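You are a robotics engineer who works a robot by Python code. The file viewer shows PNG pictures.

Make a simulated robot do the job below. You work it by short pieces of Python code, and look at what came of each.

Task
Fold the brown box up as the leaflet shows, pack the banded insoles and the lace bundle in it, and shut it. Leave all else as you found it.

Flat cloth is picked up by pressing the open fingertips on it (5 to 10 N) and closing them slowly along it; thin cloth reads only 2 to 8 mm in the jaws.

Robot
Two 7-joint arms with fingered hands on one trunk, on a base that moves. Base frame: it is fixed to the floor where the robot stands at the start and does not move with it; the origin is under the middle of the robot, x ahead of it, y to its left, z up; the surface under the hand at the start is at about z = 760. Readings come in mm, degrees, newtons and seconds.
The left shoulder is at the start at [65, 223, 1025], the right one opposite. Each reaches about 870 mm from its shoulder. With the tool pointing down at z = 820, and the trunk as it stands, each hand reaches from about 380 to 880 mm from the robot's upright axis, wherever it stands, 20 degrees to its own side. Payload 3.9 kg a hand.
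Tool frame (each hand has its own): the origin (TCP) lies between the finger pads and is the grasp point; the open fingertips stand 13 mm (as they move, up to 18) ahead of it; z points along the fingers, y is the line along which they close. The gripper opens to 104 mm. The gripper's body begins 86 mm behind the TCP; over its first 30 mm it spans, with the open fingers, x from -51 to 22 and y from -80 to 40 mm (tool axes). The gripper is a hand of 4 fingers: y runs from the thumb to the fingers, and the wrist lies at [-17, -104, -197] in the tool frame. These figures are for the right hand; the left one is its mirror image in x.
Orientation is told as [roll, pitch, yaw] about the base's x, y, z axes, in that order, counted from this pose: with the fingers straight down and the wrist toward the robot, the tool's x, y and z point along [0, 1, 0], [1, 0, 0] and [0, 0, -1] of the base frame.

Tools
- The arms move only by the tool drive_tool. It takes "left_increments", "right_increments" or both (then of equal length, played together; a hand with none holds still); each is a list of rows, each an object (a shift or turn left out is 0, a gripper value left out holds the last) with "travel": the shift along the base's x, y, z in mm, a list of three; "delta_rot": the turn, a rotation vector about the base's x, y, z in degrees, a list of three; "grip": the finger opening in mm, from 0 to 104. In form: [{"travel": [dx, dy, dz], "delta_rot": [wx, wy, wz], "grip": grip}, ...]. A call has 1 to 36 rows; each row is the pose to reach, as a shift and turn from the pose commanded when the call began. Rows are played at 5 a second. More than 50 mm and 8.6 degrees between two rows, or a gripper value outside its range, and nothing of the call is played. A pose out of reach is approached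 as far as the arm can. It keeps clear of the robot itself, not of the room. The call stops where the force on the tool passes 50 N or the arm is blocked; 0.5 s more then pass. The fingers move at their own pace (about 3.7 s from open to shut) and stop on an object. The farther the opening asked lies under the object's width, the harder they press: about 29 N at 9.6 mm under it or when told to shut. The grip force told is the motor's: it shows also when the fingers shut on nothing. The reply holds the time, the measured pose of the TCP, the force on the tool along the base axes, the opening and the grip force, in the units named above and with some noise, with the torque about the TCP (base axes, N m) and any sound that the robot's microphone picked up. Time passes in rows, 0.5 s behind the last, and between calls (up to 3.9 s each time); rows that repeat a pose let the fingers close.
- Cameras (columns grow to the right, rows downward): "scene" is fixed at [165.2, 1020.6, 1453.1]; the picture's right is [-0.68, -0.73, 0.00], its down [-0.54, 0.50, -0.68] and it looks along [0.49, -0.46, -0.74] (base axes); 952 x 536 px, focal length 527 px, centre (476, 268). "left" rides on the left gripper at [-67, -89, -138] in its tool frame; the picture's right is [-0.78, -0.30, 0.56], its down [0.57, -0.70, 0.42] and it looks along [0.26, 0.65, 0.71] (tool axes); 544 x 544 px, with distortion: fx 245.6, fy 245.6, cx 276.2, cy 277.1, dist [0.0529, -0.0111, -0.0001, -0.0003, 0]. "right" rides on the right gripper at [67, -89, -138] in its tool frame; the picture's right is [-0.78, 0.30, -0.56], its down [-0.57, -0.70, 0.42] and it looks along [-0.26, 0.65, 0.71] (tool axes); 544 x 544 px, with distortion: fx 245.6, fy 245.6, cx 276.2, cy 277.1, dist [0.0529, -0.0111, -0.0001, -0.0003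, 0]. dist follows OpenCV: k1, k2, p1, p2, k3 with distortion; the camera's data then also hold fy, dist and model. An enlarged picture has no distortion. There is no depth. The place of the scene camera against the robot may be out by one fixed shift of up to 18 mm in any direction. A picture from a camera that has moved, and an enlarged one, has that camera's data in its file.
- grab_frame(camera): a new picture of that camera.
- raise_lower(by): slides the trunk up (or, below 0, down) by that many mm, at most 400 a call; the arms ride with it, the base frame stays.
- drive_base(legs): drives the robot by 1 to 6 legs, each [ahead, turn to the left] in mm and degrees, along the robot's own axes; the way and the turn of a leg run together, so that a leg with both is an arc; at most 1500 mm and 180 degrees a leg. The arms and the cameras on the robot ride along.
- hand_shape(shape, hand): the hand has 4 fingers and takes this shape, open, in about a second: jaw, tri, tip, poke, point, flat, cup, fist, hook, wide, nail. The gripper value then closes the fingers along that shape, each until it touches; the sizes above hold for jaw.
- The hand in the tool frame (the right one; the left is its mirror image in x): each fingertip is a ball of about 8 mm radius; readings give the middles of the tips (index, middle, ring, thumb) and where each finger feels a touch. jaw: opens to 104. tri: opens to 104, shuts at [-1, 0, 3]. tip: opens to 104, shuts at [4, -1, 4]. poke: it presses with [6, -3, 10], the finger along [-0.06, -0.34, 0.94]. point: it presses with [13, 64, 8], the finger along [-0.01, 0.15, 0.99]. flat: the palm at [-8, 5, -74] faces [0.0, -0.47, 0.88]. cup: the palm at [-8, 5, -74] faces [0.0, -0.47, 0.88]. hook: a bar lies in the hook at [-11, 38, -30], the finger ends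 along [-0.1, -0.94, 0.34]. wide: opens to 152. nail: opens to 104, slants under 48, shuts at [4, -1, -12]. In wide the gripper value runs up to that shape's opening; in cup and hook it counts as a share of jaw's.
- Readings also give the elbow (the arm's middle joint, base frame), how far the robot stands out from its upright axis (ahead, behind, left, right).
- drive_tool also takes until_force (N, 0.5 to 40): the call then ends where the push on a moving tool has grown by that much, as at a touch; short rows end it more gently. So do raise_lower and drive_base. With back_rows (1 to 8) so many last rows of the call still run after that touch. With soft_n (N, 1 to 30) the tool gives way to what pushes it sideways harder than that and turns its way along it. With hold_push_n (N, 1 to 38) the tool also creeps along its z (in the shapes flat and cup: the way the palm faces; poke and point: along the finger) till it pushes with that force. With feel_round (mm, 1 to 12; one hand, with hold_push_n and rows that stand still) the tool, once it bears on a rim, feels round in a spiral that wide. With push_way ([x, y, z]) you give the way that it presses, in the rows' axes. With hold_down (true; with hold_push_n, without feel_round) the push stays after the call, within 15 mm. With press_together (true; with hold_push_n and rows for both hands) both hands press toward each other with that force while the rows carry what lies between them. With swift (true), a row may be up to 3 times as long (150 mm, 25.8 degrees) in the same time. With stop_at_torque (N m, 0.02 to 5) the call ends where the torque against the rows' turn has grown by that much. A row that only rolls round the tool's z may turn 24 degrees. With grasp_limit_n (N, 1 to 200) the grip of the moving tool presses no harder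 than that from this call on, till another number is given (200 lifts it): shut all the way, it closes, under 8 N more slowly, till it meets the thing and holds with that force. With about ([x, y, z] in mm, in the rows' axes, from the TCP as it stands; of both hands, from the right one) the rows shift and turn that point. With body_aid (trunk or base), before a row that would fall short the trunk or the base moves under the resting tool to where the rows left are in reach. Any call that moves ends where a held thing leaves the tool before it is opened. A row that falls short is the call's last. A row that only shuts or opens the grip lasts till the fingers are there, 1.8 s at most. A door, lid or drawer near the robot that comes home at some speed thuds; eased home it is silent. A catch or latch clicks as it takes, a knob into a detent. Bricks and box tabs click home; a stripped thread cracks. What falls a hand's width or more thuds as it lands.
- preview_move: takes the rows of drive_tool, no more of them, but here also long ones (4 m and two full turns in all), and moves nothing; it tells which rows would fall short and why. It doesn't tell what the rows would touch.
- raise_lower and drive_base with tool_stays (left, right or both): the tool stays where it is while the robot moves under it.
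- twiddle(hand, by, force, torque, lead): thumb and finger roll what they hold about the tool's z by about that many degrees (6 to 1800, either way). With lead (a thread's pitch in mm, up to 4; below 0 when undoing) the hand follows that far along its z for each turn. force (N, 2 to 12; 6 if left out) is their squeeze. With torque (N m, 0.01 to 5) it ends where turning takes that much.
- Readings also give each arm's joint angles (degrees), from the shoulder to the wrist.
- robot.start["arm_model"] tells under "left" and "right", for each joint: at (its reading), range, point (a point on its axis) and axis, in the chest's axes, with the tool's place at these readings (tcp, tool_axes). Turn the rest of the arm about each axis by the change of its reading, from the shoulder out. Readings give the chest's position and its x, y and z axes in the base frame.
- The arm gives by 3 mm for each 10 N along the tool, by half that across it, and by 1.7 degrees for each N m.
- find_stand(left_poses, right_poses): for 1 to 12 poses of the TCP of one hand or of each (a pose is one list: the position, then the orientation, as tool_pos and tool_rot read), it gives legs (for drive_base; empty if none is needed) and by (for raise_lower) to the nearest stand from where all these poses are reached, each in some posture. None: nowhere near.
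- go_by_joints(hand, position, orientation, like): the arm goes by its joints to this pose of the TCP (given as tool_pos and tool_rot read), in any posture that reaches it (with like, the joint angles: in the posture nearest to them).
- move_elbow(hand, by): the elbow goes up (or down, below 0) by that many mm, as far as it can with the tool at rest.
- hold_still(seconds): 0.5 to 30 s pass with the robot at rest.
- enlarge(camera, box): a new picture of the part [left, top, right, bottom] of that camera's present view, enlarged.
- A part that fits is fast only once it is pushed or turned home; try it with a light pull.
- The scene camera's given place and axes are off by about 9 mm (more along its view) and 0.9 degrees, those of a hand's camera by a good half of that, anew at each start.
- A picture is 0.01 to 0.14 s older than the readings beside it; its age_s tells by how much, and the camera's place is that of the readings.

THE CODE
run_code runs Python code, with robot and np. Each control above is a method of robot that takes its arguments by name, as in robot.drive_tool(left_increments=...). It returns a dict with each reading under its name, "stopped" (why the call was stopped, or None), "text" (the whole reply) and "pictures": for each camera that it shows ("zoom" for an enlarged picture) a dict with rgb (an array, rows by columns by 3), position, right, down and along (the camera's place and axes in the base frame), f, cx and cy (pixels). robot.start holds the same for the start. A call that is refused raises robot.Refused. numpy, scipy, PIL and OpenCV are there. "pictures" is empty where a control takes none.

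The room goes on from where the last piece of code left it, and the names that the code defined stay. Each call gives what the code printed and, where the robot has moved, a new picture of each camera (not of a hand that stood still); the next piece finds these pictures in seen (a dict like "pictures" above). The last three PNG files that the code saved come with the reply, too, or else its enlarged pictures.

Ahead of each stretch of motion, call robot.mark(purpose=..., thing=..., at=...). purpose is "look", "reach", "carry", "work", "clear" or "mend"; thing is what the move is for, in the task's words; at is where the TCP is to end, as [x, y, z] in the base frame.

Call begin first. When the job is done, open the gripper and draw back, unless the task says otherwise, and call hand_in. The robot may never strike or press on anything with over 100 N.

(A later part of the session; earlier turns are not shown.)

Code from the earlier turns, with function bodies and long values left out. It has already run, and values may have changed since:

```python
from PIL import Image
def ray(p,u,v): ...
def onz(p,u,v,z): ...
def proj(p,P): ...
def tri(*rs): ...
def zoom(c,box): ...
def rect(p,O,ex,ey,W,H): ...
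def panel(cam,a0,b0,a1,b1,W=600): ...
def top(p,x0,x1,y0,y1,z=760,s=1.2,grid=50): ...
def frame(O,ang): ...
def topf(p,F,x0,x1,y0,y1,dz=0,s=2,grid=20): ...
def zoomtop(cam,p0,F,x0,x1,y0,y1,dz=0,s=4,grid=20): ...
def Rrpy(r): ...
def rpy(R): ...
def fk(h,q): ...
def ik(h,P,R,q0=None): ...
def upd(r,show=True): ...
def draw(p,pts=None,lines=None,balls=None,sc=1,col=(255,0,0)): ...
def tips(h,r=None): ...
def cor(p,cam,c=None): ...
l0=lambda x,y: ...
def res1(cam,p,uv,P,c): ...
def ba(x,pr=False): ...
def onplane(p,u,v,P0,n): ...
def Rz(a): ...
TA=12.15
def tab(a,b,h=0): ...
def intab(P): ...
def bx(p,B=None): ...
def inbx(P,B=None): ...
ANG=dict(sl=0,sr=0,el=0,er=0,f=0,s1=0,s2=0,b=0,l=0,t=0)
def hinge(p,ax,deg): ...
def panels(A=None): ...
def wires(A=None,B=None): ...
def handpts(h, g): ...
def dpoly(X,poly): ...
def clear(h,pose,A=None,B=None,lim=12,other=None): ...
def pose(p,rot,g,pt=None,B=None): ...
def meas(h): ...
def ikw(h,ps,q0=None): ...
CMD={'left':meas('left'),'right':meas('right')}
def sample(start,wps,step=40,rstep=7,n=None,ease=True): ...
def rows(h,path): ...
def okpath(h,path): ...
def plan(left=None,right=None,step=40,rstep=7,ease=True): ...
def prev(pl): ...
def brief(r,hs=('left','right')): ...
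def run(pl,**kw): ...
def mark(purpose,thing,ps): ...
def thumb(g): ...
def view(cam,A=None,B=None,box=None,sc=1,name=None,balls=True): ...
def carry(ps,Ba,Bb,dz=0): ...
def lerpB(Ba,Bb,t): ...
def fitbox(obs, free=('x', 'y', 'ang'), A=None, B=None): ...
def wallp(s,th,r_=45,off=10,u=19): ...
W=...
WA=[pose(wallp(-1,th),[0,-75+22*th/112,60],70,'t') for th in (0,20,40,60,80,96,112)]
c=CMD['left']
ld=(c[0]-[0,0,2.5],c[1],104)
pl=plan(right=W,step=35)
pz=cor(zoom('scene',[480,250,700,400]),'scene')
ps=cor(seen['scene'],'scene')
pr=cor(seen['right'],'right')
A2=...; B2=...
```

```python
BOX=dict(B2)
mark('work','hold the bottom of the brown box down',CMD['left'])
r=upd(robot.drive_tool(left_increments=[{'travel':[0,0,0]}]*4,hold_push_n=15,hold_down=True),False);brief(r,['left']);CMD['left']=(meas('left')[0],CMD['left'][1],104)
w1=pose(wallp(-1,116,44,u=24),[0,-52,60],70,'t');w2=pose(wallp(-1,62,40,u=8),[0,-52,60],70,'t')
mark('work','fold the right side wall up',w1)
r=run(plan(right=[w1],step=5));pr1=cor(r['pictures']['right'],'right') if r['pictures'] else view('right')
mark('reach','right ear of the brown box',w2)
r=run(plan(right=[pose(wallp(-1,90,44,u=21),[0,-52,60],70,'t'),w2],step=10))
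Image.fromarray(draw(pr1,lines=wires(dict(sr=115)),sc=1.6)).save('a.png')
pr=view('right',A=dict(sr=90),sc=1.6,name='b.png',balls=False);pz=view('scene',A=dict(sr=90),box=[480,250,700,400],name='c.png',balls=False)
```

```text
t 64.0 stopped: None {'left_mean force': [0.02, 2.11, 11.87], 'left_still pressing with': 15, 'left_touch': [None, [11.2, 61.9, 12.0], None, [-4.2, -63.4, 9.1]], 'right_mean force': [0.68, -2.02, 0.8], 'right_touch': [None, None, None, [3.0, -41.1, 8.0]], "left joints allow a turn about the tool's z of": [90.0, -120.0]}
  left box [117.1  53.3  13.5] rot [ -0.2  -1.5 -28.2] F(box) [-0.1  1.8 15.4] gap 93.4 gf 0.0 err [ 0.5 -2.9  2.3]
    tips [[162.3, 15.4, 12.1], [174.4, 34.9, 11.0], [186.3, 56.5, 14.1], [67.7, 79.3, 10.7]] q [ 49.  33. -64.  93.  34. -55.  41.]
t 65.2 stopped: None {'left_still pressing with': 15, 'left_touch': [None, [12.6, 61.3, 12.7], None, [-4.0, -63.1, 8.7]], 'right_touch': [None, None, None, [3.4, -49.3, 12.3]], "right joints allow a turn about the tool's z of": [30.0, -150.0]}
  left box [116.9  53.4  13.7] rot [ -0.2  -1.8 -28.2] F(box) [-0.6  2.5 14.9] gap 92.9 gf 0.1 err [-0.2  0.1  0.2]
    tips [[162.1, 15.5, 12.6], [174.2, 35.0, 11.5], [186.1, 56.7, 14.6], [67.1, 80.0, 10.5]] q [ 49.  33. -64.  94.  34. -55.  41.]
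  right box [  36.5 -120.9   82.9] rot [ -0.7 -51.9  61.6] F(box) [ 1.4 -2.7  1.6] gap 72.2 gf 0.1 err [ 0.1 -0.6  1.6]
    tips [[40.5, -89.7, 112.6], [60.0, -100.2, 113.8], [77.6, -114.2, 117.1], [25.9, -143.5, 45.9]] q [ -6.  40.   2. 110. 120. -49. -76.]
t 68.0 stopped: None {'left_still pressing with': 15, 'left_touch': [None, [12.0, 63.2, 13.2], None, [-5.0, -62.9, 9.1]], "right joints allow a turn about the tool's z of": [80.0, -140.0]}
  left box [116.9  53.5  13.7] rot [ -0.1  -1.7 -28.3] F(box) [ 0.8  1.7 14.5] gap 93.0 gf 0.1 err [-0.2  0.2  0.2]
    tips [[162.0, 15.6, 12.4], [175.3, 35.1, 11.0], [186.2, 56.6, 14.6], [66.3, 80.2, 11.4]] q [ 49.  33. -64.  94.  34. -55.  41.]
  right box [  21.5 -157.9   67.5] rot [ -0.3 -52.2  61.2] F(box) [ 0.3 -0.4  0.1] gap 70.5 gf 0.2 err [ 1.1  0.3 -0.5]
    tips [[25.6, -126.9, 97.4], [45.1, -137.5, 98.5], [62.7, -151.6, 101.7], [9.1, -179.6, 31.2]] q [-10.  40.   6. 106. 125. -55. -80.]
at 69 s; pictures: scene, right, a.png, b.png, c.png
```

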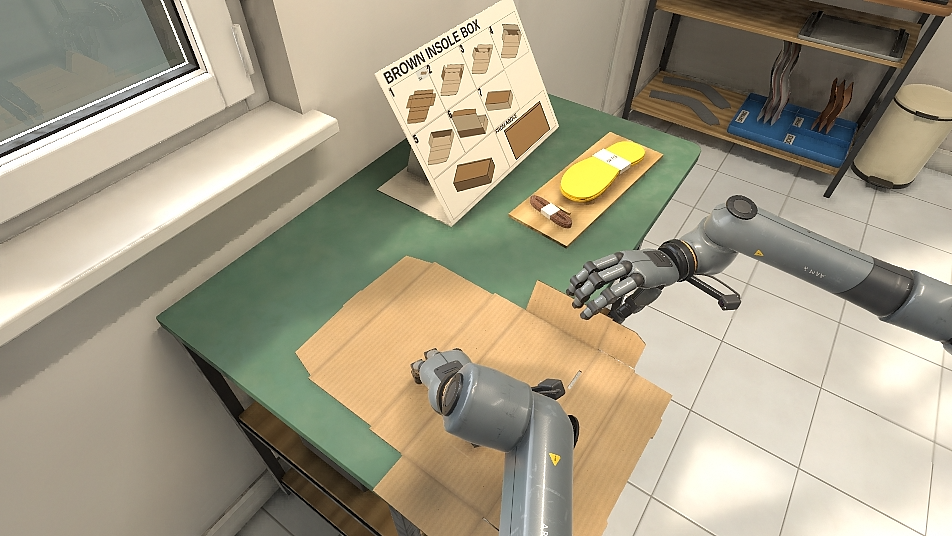

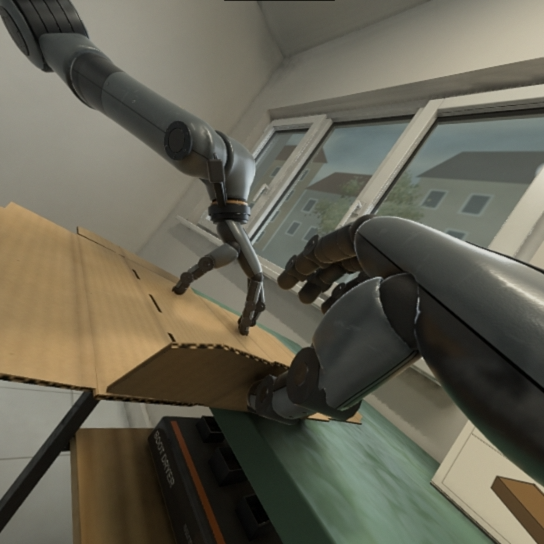

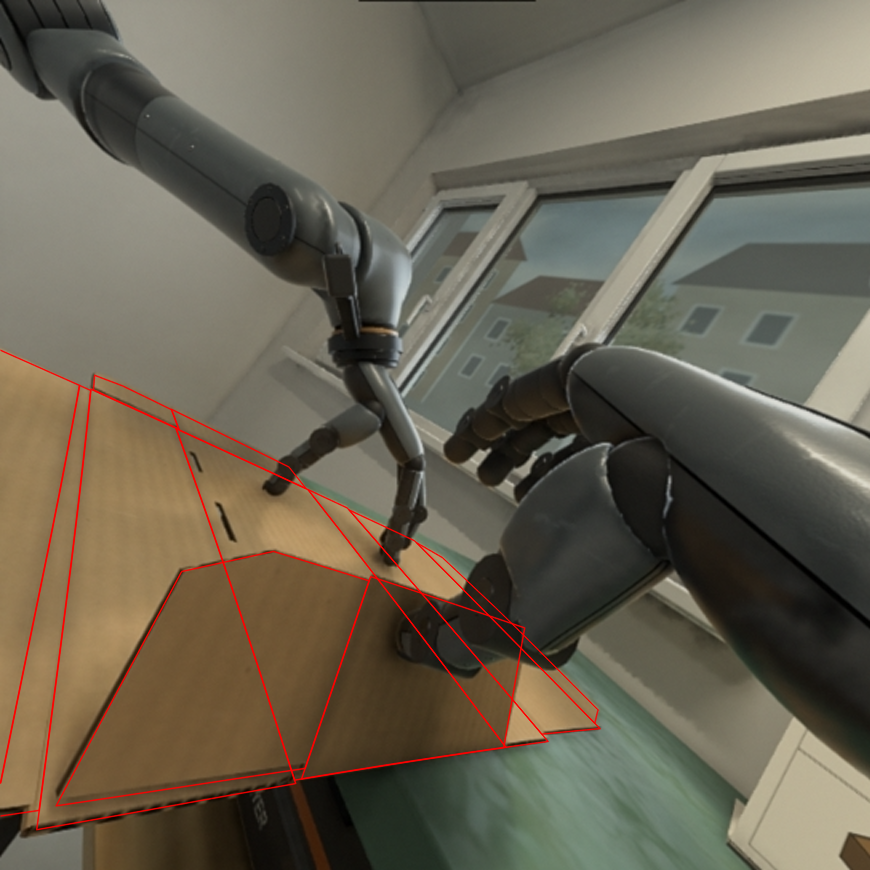

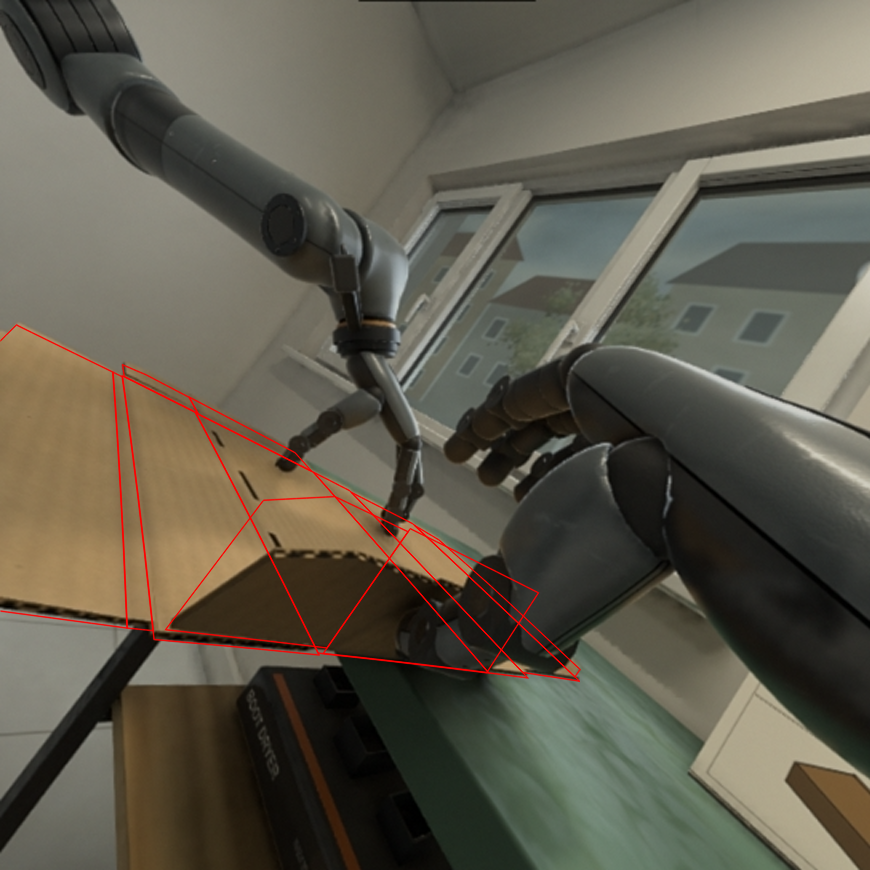

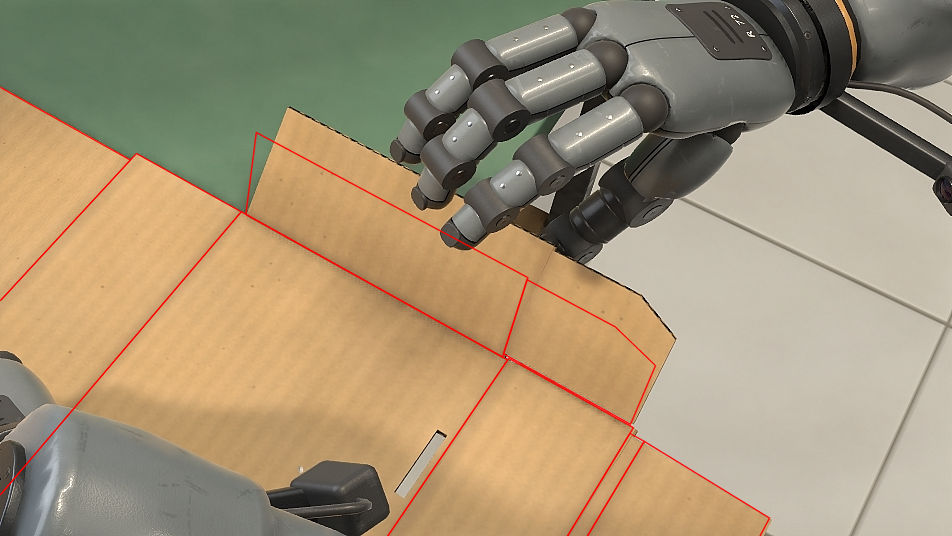

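```python
A2,_=fitbox([(pz,(288,107),'sider',2),(pz,(675,339),'earr',3),(pz,(641,294),'earr',2),(pr,(274/1.6,553/1.6),'earr',3)],free=('sr','er'),A=dict(sr=63))
print(clear('right',meas('right'),A2))
z=zoom('right',[200,320,330,450])
```

```text
fit {'sr': np.float64(-1.4), 'er': np.float64(1.2)} res [-0.3 -1.  -0.7 -0.7 -1.  -0.3 -0.3  0.1]
['sider-thumb 1', 'earr-thumb 3']
at 71 s; pictures: 087_zoom.png
```

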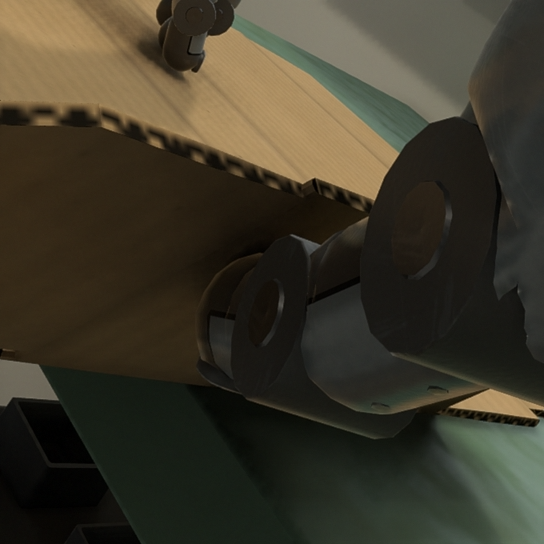

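```python
WB=[pose(wallp(-1,th,44,u=u),[0,pi,60],70,'t') for th,u,pi in((80,16,-52),(100,24,-52),(120,28,-52),(136,30,-52),(152,30,-52))]
print(clear('right',WB[-1],dict(sr=152),other=CMD['left']));prev(plan(right=WB))
mark('work','crease the right side wall',WB[-1])
r=run(plan(right=WB,step=5.5,ease=False),until_force=7)
pr1=view('right',A=dict(sr=152),sc=1.6,name='a.png',balls=False)
```

```text
['sider-thumb 1']
preview: 3 rows every row is in reach
right fingertips at the last pose, as now bent (base frame): [[374.0, 655.0, 858.0], [395.0, 649.0, 858.0], [415.0, 639.0, 861.0], [367.0, 601.0, 790.0]]
t 76.6 stopped: stopped in row 15 (right hand): the force on the tool changed by as much as was asked; the commanded pose now lies on the row's line, as far along as the tool got {'left_still pressing with': 15, 'left_touch': [None, [12.2, 63.8, 11.5], None, [-3.7, -63.2, 8.6]], 'right_touch': [None, None, None, [3.2, -47.7, 12.4]], "right joints allow a turn about the tool's z of": [30.0, -150.0], 'stopped in row 15 (right hand)': "the force on the tool changed by as much as was asked; the commanded pose now lies on the row's line, as far along as the tool got"}
  left box [117.1  53.3  13.5] rot [ -0.1  -1.6 -28.3] F(box) [ 1.1  2.3 14.1] gap 92.5 gf 0.0 err [0. 0. 0.]
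    tips [[162.2, 15.3, 12.1], [175.4, 34.9, 10.7], [186.3, 56.4, 14.3], [66.5, 79.8, 11.3]] q [ 49.  33. -64.  93.  34. -55.  41.]
  right box [  43.4 -106.6   74.9] rot [ -1.1 -51.6  61.8] F(box) [-1.1 -3.8  2.7] gap 70.5 gf 0.0 err [0. 0. 0.]
    tips [[47.4, -75.2, 104.4], [66.9, -85.8, 105.6], [84.5, -99.8, 109.1], [33.0, -128.1, 39.7]] q [ -4.  40.  -1. 109. 119. -47. -76.]
at 77 s; pictures: scene, right, a.png
```

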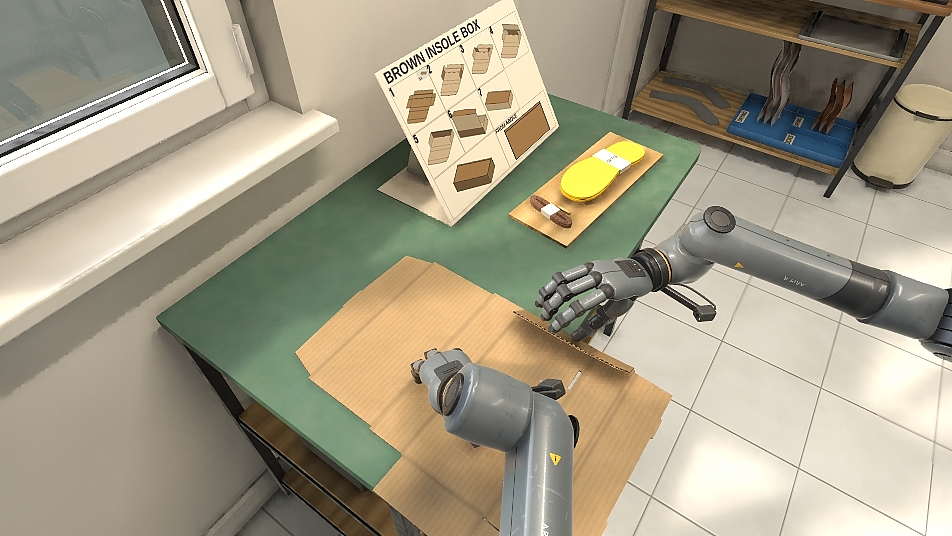

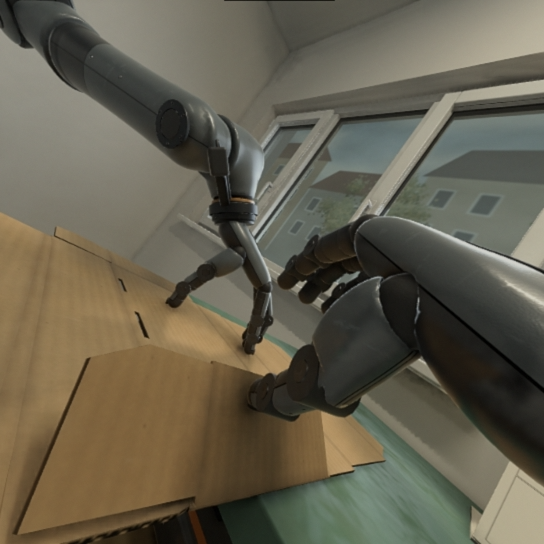

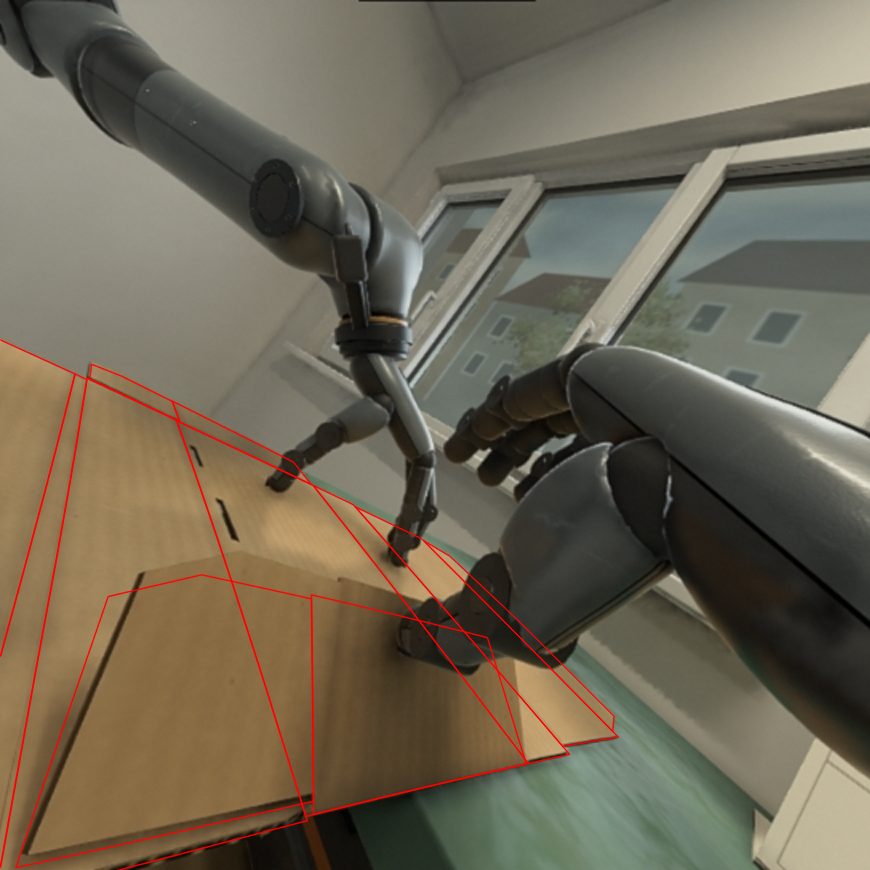

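```python
A2,_=fitbox([(pr1,(140/1.6,574/1.6),'earr',3),(pr1,(238/1.6,550/1.6),'earr',2),(pr1,(339/1.6,577/1.6),'sider',1)],free=('sr','er'))
w2=pose(wallp(-1,60,32,off=12,u=-25),[0,-52,60],70,'t')
mark('reach','right ear of the brown box',w2)
r=run(plan(right=[pose(wallp(-1,115,44,u=30),[0,-52,60],70,'t'),pose(wallp(-1,90,44,u=26),[0,-52,60],70,'t'),pose(wallp(-1,68,42,off=12,u=15),[0,-52,60],70,'t'),w2],step=12))
pr=view('right',A=dict(sr=75),sc=1.6,name='b.png',balls=False);pz=view('scene',A=dict(sr=75),box=[480,250,700,400],name='c.png',balls=False)
```

```text
fit {'sr': np.float64(41.6), 'er': np.float64(-40.8)} res [15.6 24.4 17.7 79.5 35.4 58.2]
t 79.9 stopped: None {'left_still pressing with': 15, 'left_touch': [None, [12.2, 62.8, 11.7], None, [-3.9, -64.2, 9.5]], "right joints allow a turn about the tool's z of": [80.0, -140.0]}
  left box [117.5  53.   13.5] rot [ -0.1  -1.6 -28.3] F(box) [ 1.5  1.4 15.1] gap 93.7 gf 0.1 err [ 0.5 -0.3  0. ]
    tips [[162.7, 15.0, 12.1], [175.9, 34.6, 10.7], [186.8, 56.1, 14.3], [66.5, 79.0, 10.5]] q [ 49.  33. -64.  93.  34. -55.  41.]
  right box [ -11.8 -154.    58.4] rot [  1.1 -52.4  58.9] F(box) [-0.1 -0.2 -0.4] gap 71.5 gf 0.0 err [ 0.9  3.  -0.7]
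    tips [[-6.7, -123.4, 88.6], [12.6, -134.4, 89.3], [29.9, -148.9, 92.2], [-24.3, -174.3, 21.4]] q [-17.  38.   8. 112. 125. -54. -82.]
at 81 s; pictures: scene, right, b.png, c.png
```

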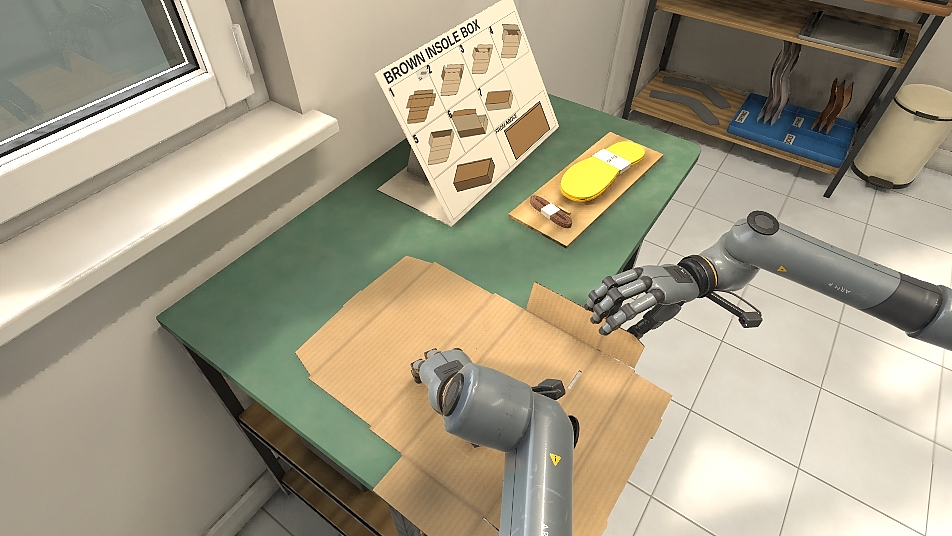

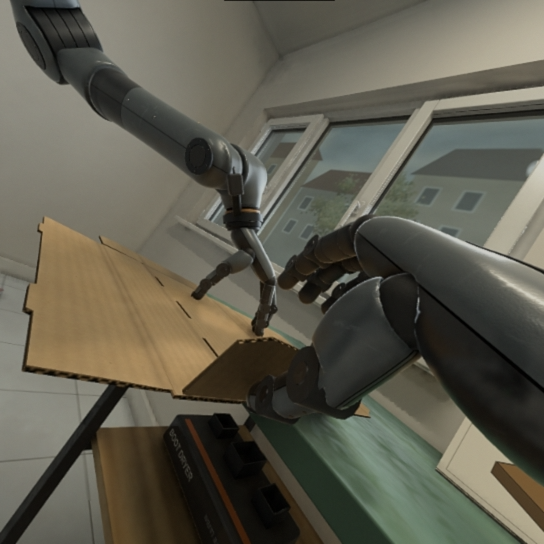

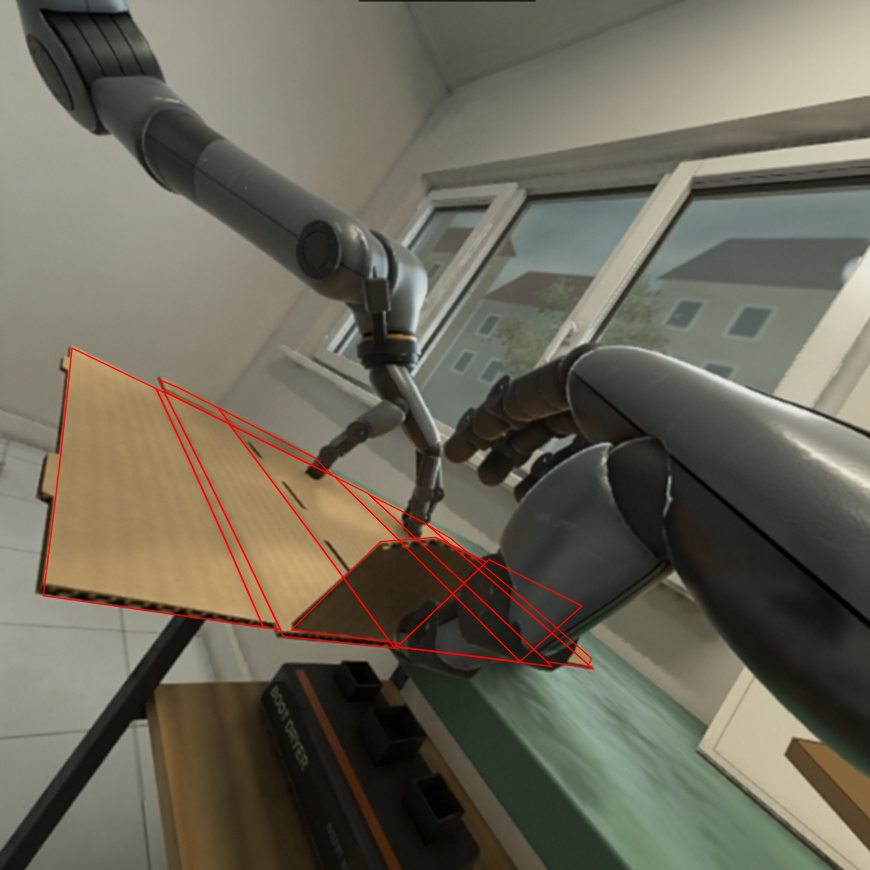

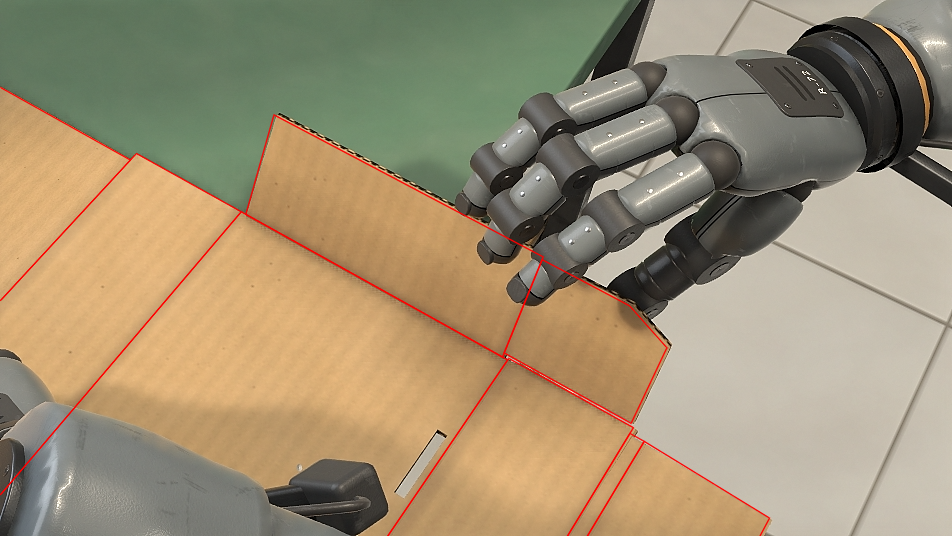

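```python
ANG['sr']=74
def earp(s,psi,phi,r_=43,hh=24,off=10):
    h1=hinge([0,152*s,1.5],[s,0,0],psi);h2=hinge([2.5,0,1.5],[0,1,0],phi)
    return h1(h2(np.array([[2.5-r_,s*(152+hh),1.5-off]])))[0]
EP=[(74,0,60),(80,22,60),(84,45,58),(83,68,52),(80,90,45),(75,115,36),(69,138,28)]
WE=[pose(earp(-1,psi,phi),[0,-54,yw],70,'t') for psi,phi,yw in EP]
for (psi,phi,yw),w in zip(EP,WE): print(phi,earp(-1,psi,phi),clear('right',w,dict(sr=psi,er=phi),other=CMD['left']))
pl=plan(right=WE,step=6,ease=False);prev(pl)
```

```text
0 [ -40.5 -168.2   21.8] ['earr-thumb 1']
22 [ -41.1 -149.4   26.3] ['earr-thumb 0']
45 [ -35.  -131.3   27.8] ['earr-thumb 0']
68 [ -22.9 -119.1   29.7] ['earr-thumb 0']
90 [  -7.5 -113.8   32.6] ['earr-thumb 1']
115 [  11.6 -116.5   35.9] ['earr-thumb 1']
138 [  27.8 -126.8   36.9] ['earr-thumb 1']
preview: 25 rows every row is in reach
right fingertips at the last pose, as now bent (base frame): [[399.0, 634.0, 865.0], [413.0, 617.0, 866.0], [424.0, 598.0, 868.0], [366.0, 594.0, 796.0]]
at 83 s; pictures: scene
```

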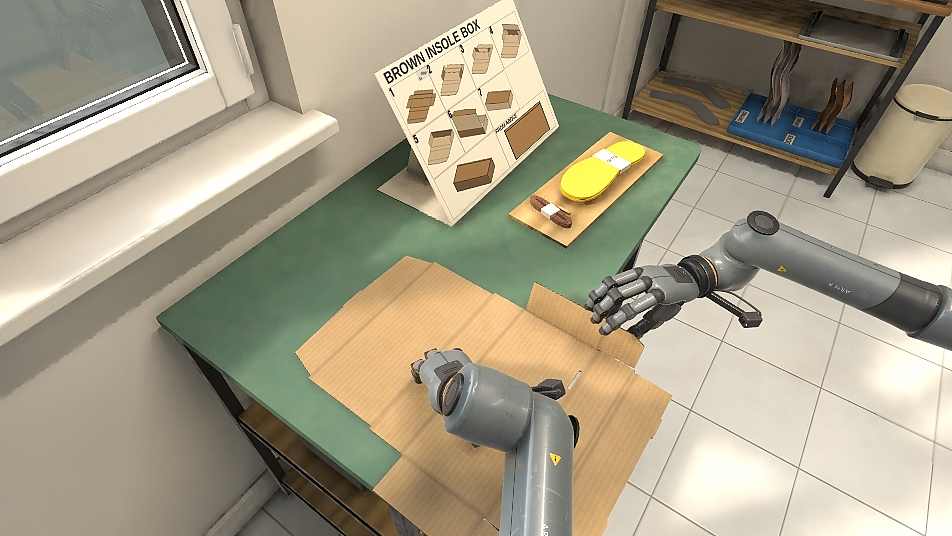

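```python
mark('work','fold the right ear in',WE[-1])
r=run(pl,until_force=4)
pr=view('right',A=dict(sr=69,er=135),sc=1.6,name='b.png',balls=False);pz=view('scene',A=dict(sr=69,er=135),box=[480,250,700,400],name='c.png',balls=False)
```

```text
t 89.0 stopped: None {'left_still pressing with': 15, 'left_touch': [None, [11.3, 63.6, 12.0], None, [-4.3, -63.8, 8.5]], 'right_touch': [None, None, None, [-5.8, -47.0, 11.4]], "right joints allow a turn about the tool's z of": [140.0, -290.0]}
  left box [117.2  53.1  13.5] rot [ -0.1  -1.6 -28.3] F(box) [-0.3  2.2 16.4] gap 93.2 gf 0.0 err [ 0.2 -0.2  0. ]
    tips [[162.4, 15.1, 12.1], [175.6, 34.7, 10.7], [186.5, 56.2, 14.3], [66.2, 79.1, 10.5]] q [ 49.  33. -64.  93.  34. -55.  41.]
  right box [  49.5 -112.1   74.1] rot [  1.4 -54.4  26.7] F(box) [-0.3  1.   0. ] gap 68.4 gf 0.1 err [1.  3.7 0.5]
    tips [[69.1, -89.4, 105.3], [79.6, -108.9, 106.0], [86.6, -130.4, 108.7], [29.8, -122.4, 37.5]] q [-10.  60. -22. 127. 117.  16. -69.]
at 90 s; pictures: scene, right, b.png, c.png
```

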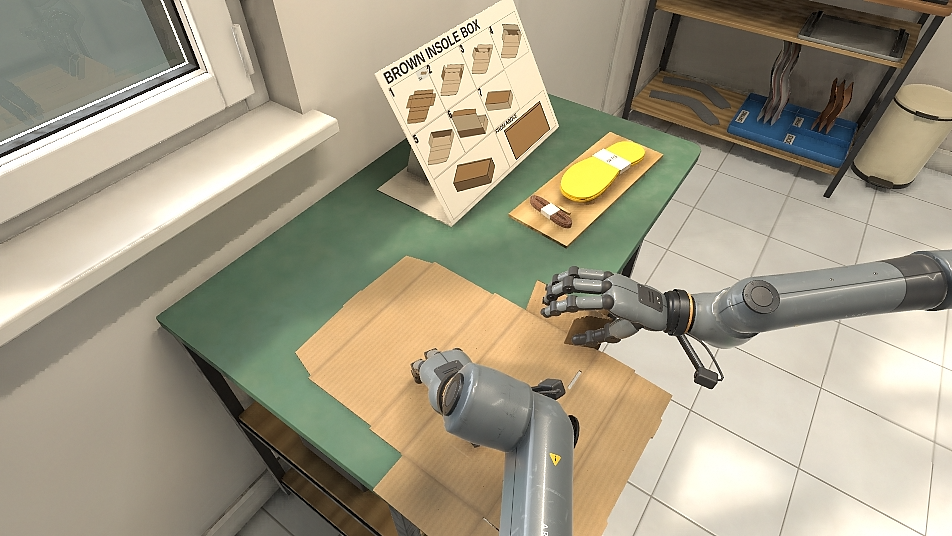

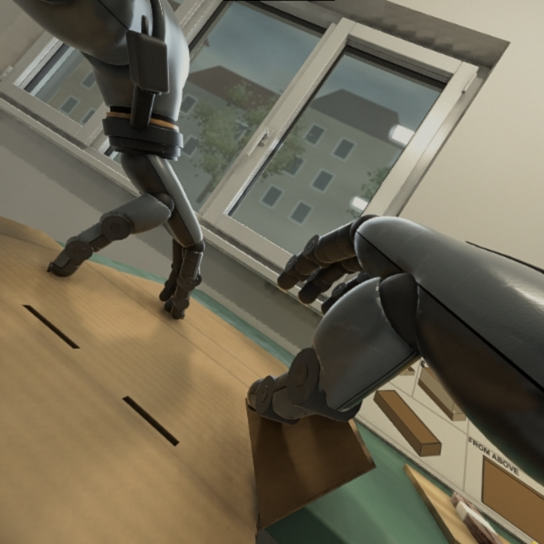

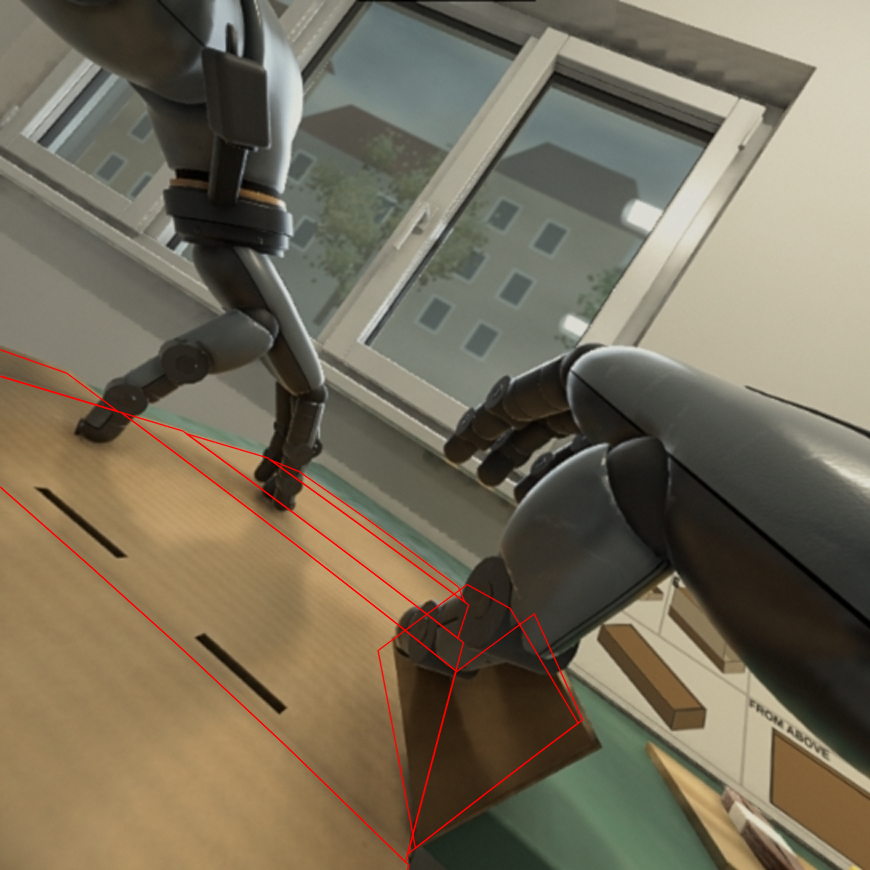

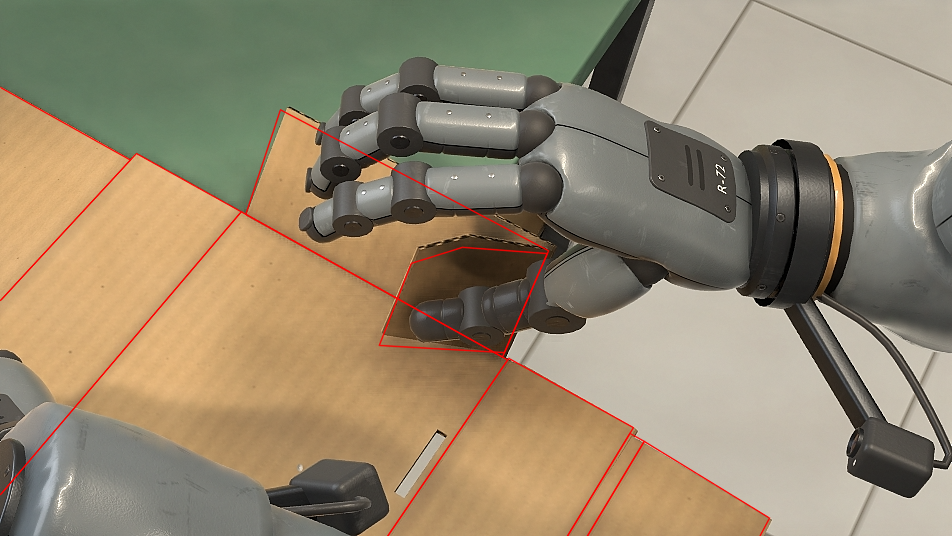

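```python
ANG['er']=75
HR=pose([96,-50,32],[0,-1,88],104)
W=[pose([18,-104,42],[0,-52,36],74,'t'),pose([22,-85,62],[0,-42,48],82,'t'),pose([70,-100,60],[0,-16,74],98,'t'),HR]
pl=plan(right=W,step=20);prev(pl)
for a_ in pl['right'][::2]: print(inbx(a_[0]),clear('right',a_,other=CMD['left']))
print(clear('right',pl['right'][-1],other=CMD['left']))
```

```text
preview: 15 rows every row is in reach
right fingertips at the last pose, as now bent (base frame): [[401.0, 722.0, 789.0], [423.0, 726.0, 789.0], [445.0, 729.0, 793.0], [424.0, 639.0, 788.0]]
[  45.3 -109.4   74.5] ['earr-thumb1 -6']
[ 40.4 -82.1  82.4] ['earr-thumb1 3']
[ 45.6 -58.8  96.8] []
[ 55.7 -50.7  94.1] ['HAND-index 38']
[ 72.8 -47.1  86.8] ['HAND-middle 22']
[ 85.8 -47.4  76.2] ['HAND-ring 11']
[ 93.1 -49.   51.1] ['HAND-ring 4']
[ 96. -50.  32.] ['HAND-ring 6']
['HAND-ring 6']
at 92 s; pictures: scene
```

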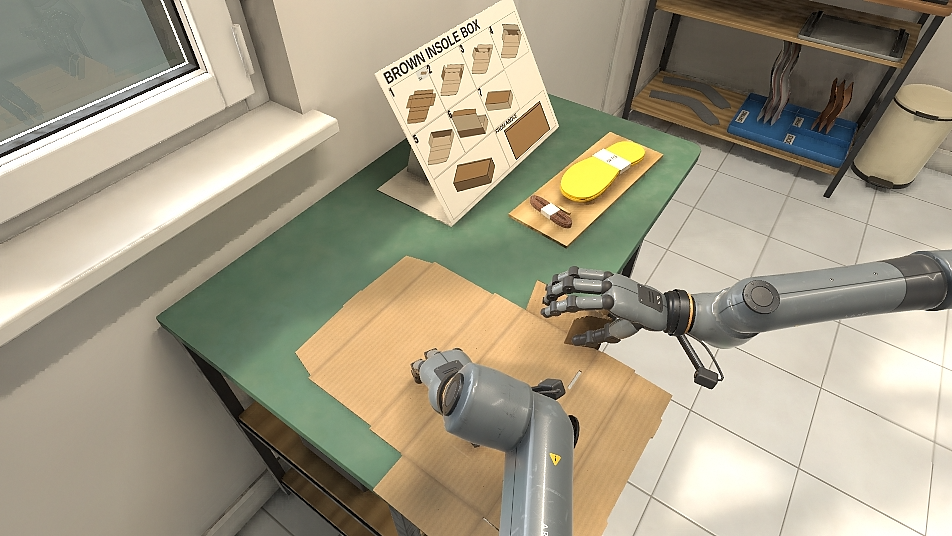

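```python
WL=[pose([105,70,50],[0,-10,-34],100),pose([25,215,45],[0,-55,-58],80,'t'),pose([17,262,0],[0,-72,-60],72,'t'),pose([17,235,-25],[0,-75,-60],70,'t'),pose([18,197,-25],[0,-75,-60],70,'t')]
WAL=[pose(wallp(1,th,45,u=u),[0,pi,-60],70,'t') for th,u,pi in((0,18,-75),(20,18,-71),(40,19,-67),(60,20,-63),(80,21,-59),(100,22,-55),(118,23,-53),(137,24,-52))]
WEL=[pose(earp(1,psi,phi),[0,-54,-yw],70,'t') for psi,phi,yw in EP]
prev(plan(left=WL,right=W));prev(plan(left=WL+WAL+WEL))
pl=plan(left=WL,step=30)
for a_ in pl['left']: print(inbx(a_[0]),clear('left',a_))
```

```text
preview: 16 rows every row is in reach
left fingertips at the last pose, as now bent (base frame): [[303.0, 881.0, 823.0], [321.0, 895.0, 825.0], [337.0, 913.0, 825.0], [290.0, 913.0, 713.0]]
right fingertips at the last pose, as now bent (base frame): [[401.0, 722.0, 789.0], [423.0, 726.0, 789.0], [445.0, 729.0, 793.0], [424.0, 639.0, 788.0]]
preview: 29 rows every row is in reach
left fingertips at the last pose, as now bent (base frame): [[371.0, 813.0, 869.0], [380.0, 835.0, 870.0], [385.0, 858.0, 871.0], [307.0, 845.0, 777.0]]
[114.4  56.7  23. ] ['bottom-thumb 9', 'table-thumb 10']
[108.8  64.4  42.4] []
[100.9  76.2  54.3] []
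[92.7 89.  62.1] []
[ 84.1 102.7  68.8] []
[ 75.5 117.2  74.4] []
[ 66.9 132.5  78.9] []
[ 58.5 148.5  82.3] []
[ 50.4 165.2  84.6] []
[ 42.8 182.7  85.9] []
[ 35.7 202.2  84.3] []
[ 28.1 229.7  70.1] []
[ 23.1 250.2  49.9] []
[ 22.2 244.   28.1] []
[ 21.3 220.1  17.7] []
[ 21.9 200.   17.7] []
[ 22.4 189.4  17.7] ['sidel-thumb1 7', 'earl-thumb1 8']
at 94 s; pictures: scene
```

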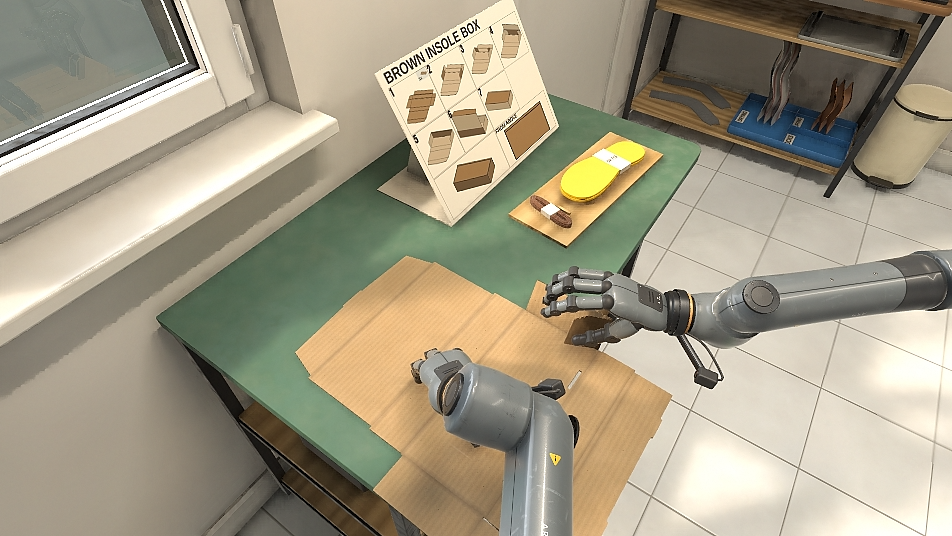

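```python
mark('clear','right ear of the brown box',W[1])
r=run(plan(right=[pose([18,-104,42],[0,-52,36],74,'t'),pose([22,-80,64],[0,-42,44],82,'t')],step=14,ease=False))
mark('reach','left side wall and bottom of the brown box',WL[-1])
pl=plan(left=WL,right=W[2:],step=30)
print([clear('right',a_,other=b_) for a_,b_ in zip(pl['right'],pl['left'])])
r=run(pl)
pz=view('scene',box=[280,240,700,536],name='c.png',balls=False)
```

```text
t 95.8 stopped: None {'left_still pressing with': 15, 'left_touch': [None, [12.0, 63.7, 11.7], None, [-3.4, -64.5, 9.4]], "right joints allow a turn about the tool's z of": [30.0, -290.0]}
  left box [117.3  52.9  13.3] rot [ -0.1  -1.6 -28.3] F(box) [-0.1  2.  15.6] gap 92.9 gf 0.1 err [ 0.2 -0.4 -0.2]
    tips [[162.4, 15.0, 11.9], [175.5, 34.1, 11.4], [186.6, 56.0, 14.1], [66.3, 79.0, 10.3]] q [ 50.  33. -64.  93.  35. -55.  41.]
  right box [ 48.1 -54.7  97.9] rot [  0.6 -42.7  43.3] F(box) [-0.6  0.5 -0.7] gap 80.2 gf 0.1 err [ 0.7  0.8 -0.9]
    tips [[67.9, -21.1, 127.4], [83.7, -35.5, 128.8], [98.5, -54.8, 130.7], [22.4, -78.2, 62.1]] q [ 26.  80. -48. 127. 147.  12. -74.]
[[], [], [], [], [], [], [], [], [], [], [], [], [], [], [], [], []]
t 100.5 stopped: None {"left joints allow a turn about the tool's z of": [190.0, -110.0], "right joints allow a turn about the tool's z of": [20.0, -140.0]}
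  left box [ 23.1 191.5   9.4] rot [ -0.  -74.4 -60.5] F(box) [-0.1 -0.7  0.1] gap 70.2 gf 0.1 err [0. 0. 0.]
    tips [[20.8, 172.7, 49.8], [39.6, 182.9, 49.8], [57.6, 197.5, 50.7], [18.6, 198.5, -34.4]] q [ 28.  51. -76.  75.  34.  70.  18.]
  right box [ 95.7 -48.6  31.6] rot [-0.1 -1.7 87.1] F(box) [-0.4 -0.3  0.2] gap 98.5 gf 0.0 err [-0.3  1.4 -0.4]
    tips [[85.9, 6.0, 29.3], [109.6, 9.0, 28.2], [134.1, 9.0, 34.3], [93.0, -108.2, 28.7]] q [ 76.  59. -89.  90. 126. -42. -58.]
at 101 s; pictures: scene, right, left, c.png
```

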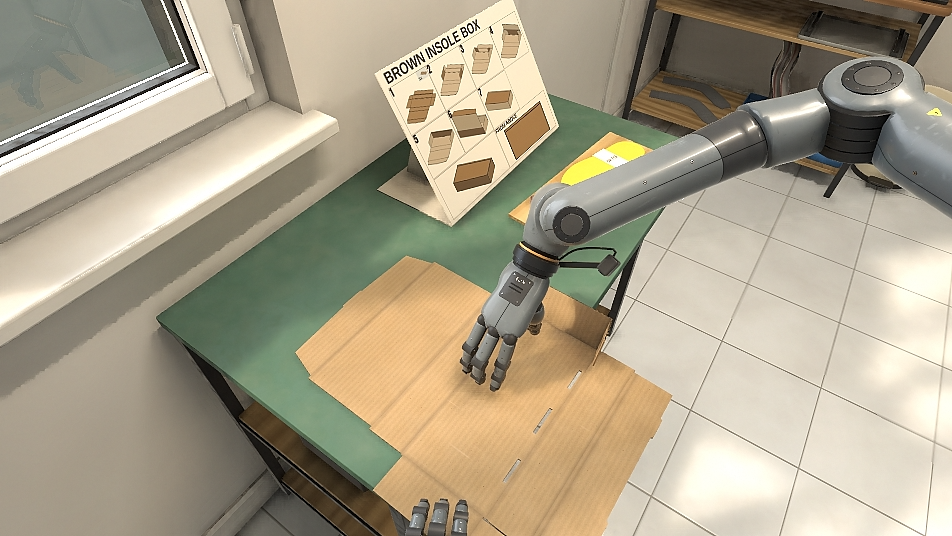

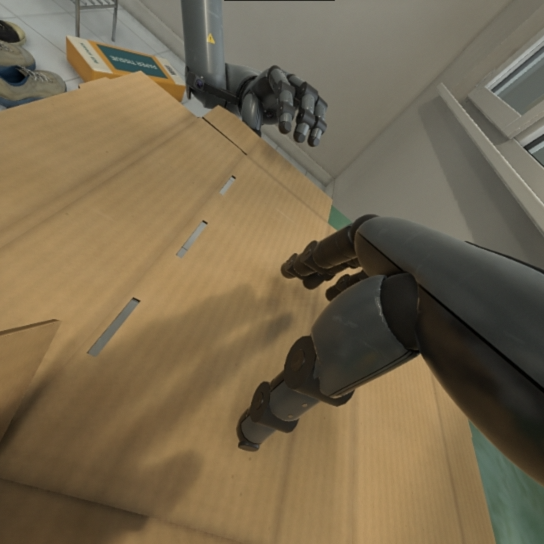

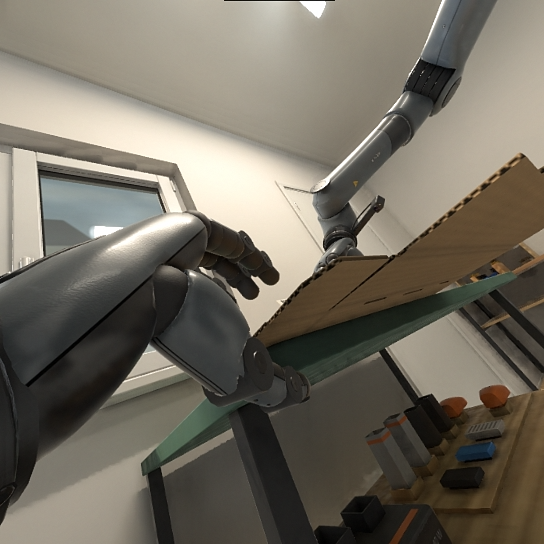

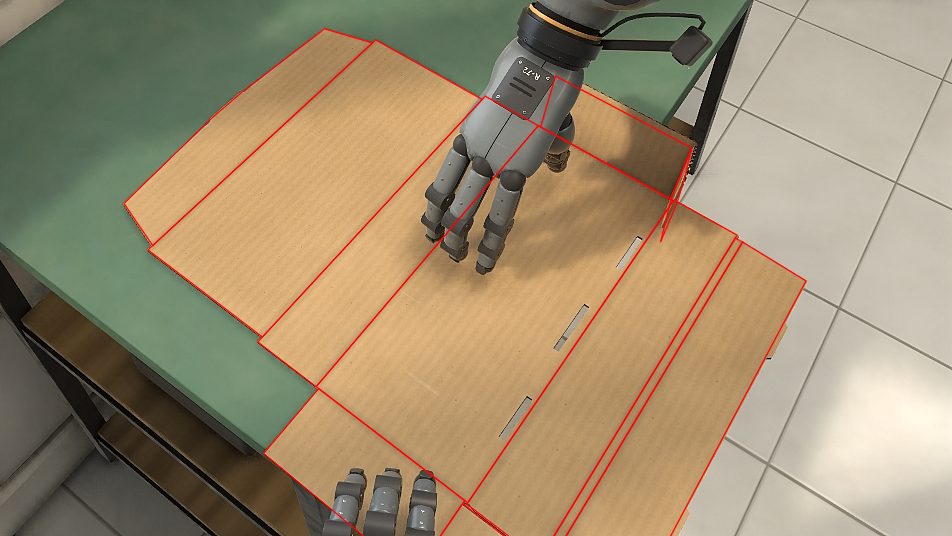

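```python
print(r['text'])
CMD['left']=WL[-1]
mark('work','hold the bottom of the brown box down',pose([96,-50,13],[0,-1,88],104))
r=run(plan(right=[pose([96,-50,7],[0,-1,88],104)],step=3,ease=False),until_force=8)
def holddown(h,N,n=4):
    r=upd(robot.drive_tool(**{h+'_increments':[{'travel':[0,0,0]}]*n},hold_push_n=N,hold_down=True),False);CMD[h]=(meas(h)[0],CMD[h][1],CMD[h][2]);brief(r);return r
r=holddown('right',22)
pr=view('right',sc=1.6,name='b.png',balls=False)
```

```text
clock: 100.5
left_tool_pos: [301.3, 903.5, 769.2]
left_tool_rot: [0.0, -74.4, -49.7]
left_ft_force: [0.0, -0.7, 0.1]
left_ft_torque: [0.02, 0.0, -0.02]
left_finger_gap: 70.2
left_grasp_force: 0.1
left_shape: jaw
left_fingertips: [[-11.3, 43.0, 3.8], [10.1, 43.1, 4.1], [33.0, 42.9, 0.2], [-0.5, -44.4, 3.7]]
left_joint angles: [27.5, 51.1, -76.0, 75.3, 33.8, 70.2, 18.3]
left_elbow: [-85.0, 1109.4, 955.2]
right_tool_pos: [417.7, 681.3, 791.4]
right_tool_rot: [-0.1, -1.7, 97.9]
right_ft_force: [-0.3, -0.4, 0.2]
right_ft_torque: [-0.01, -0.03, 0.04]
right_finger_gap: 98.5
right_grasp_force: 0.0
right_shape: jaw
right_fingertips: [[12.6, 54.0, 3.9], [-10.9, 58.1, 5.1], [-35.4, 59.6, -0.9], [-0.3, -59.7, 1.1]]
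right_joint angles: [76.4, 58.9, -89.2, 90.1, 126.3, -42.1, -58.0]
right_elbow: [226.6, 347.1, 1139.8]
left joints allow a turn about the tool's z of: [190.0, -110.0]
right joints allow a turn about the tool's z of: [20.0, -140.0]
trunk travel left (down, up): [-578.0, 362.0]
robot x, y, heading: [-181.2, 653.4, 14.4]
stands out: [639.0, 241.0, 485.0, 474.0]
chest position: [-178.9, 653.0, 1124.2]
chest axes: [[0.9682, 0.2501, -0.0001], [-0.2501, 0.9682, -0.0001], [0.0001, 0.0001, 1.0]]
t 103.2 stopped: stopped in row 10 (right hand): the force on the tool changed by as much as was asked; the commanded pose now lies on the row's line, as far along as the tool got {'right_touch': [None, None, None, [-0.1, -60.8, 9.4]], "right joints allow a turn about the tool's z of": [20.0, -130.0], 'stopped in row 10 (right hand)': "the force on the tool changed by as much as was asked; the commanded pose now lies on the row's line, as far along as the tool got"}
  left box [ 22.9 191.5   9.6] rot [  0.1 -74.4 -60.5] F(box) [-0.7  0.  -0.9] gap 70.2 gf 0.1 err [ 0.6  2.1 -8.1]
    tips [[20.6, 172.7, 50.0], [39.4, 183.0, 50.0], [57.4, 197.6, 50.9], [18.4, 198.6, -34.2]] q [ 28.  51. -76.  75.  34.  70.  18.]
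  right box [ 95.8 -47.7  12.8] rot [-0.  -1.7 87.2] F(box) [ 0.3 -0.1  1. ] gap 98.7 gf 0.1 err [0. 0. 0.]
    tips [[86.9, 8.5, 10.1], [110.4, 12.4, 10.1], [134.1, 10.0, 15.5], [93.2, -107.3, 9.9]] q [ 74.  57. -88.  88. 126. -42. -59.]
t 104.5 stopped: None {'left_mean force': [0.27, 0.27, 0.04], 'right_mean force': [-0.69, -2.09, 15.47], 'right_still pressing with': 22, 'right_touch': [None, [-8.3, 60.7, 12.1], None, [0.1, -63.6, 4.5]], "right joints allow a turn about the tool's z of": [20.0, -130.0]}
  left box [ 20.4 190.3   9.2] rot [  0.5 -74.5 -60.9] F(box) [-0.1 -0.8 -0.1] gap 70.2 gf 0.0 err [-2.   0.9 -8.5]
    tips [[17.9, 171.5, 49.6], [36.7, 181.8, 49.7], [54.7, 196.4, 50.6], [15.9, 197.3, -34.6]] q [ 28.  51. -76.  75.  34.  70.  18.]
  right box [ 96.7 -44.2  10.2] rot [-0.7 -2.7 87.3] F(box) [-2.6 -2.3 20.7] gap 98.5 gf 0.0 err [0. 0. 0.]
    tips [[87.3, 15.4, 10.0], [110.4, 14.3, 9.7], [134.9, 13.5, 14.3], [92.7, -107.1, 8.3]] q [ 73.  57. -88.  88. 126. -41. -60.]
at 104 s; pictures: scene, right, b.png
```

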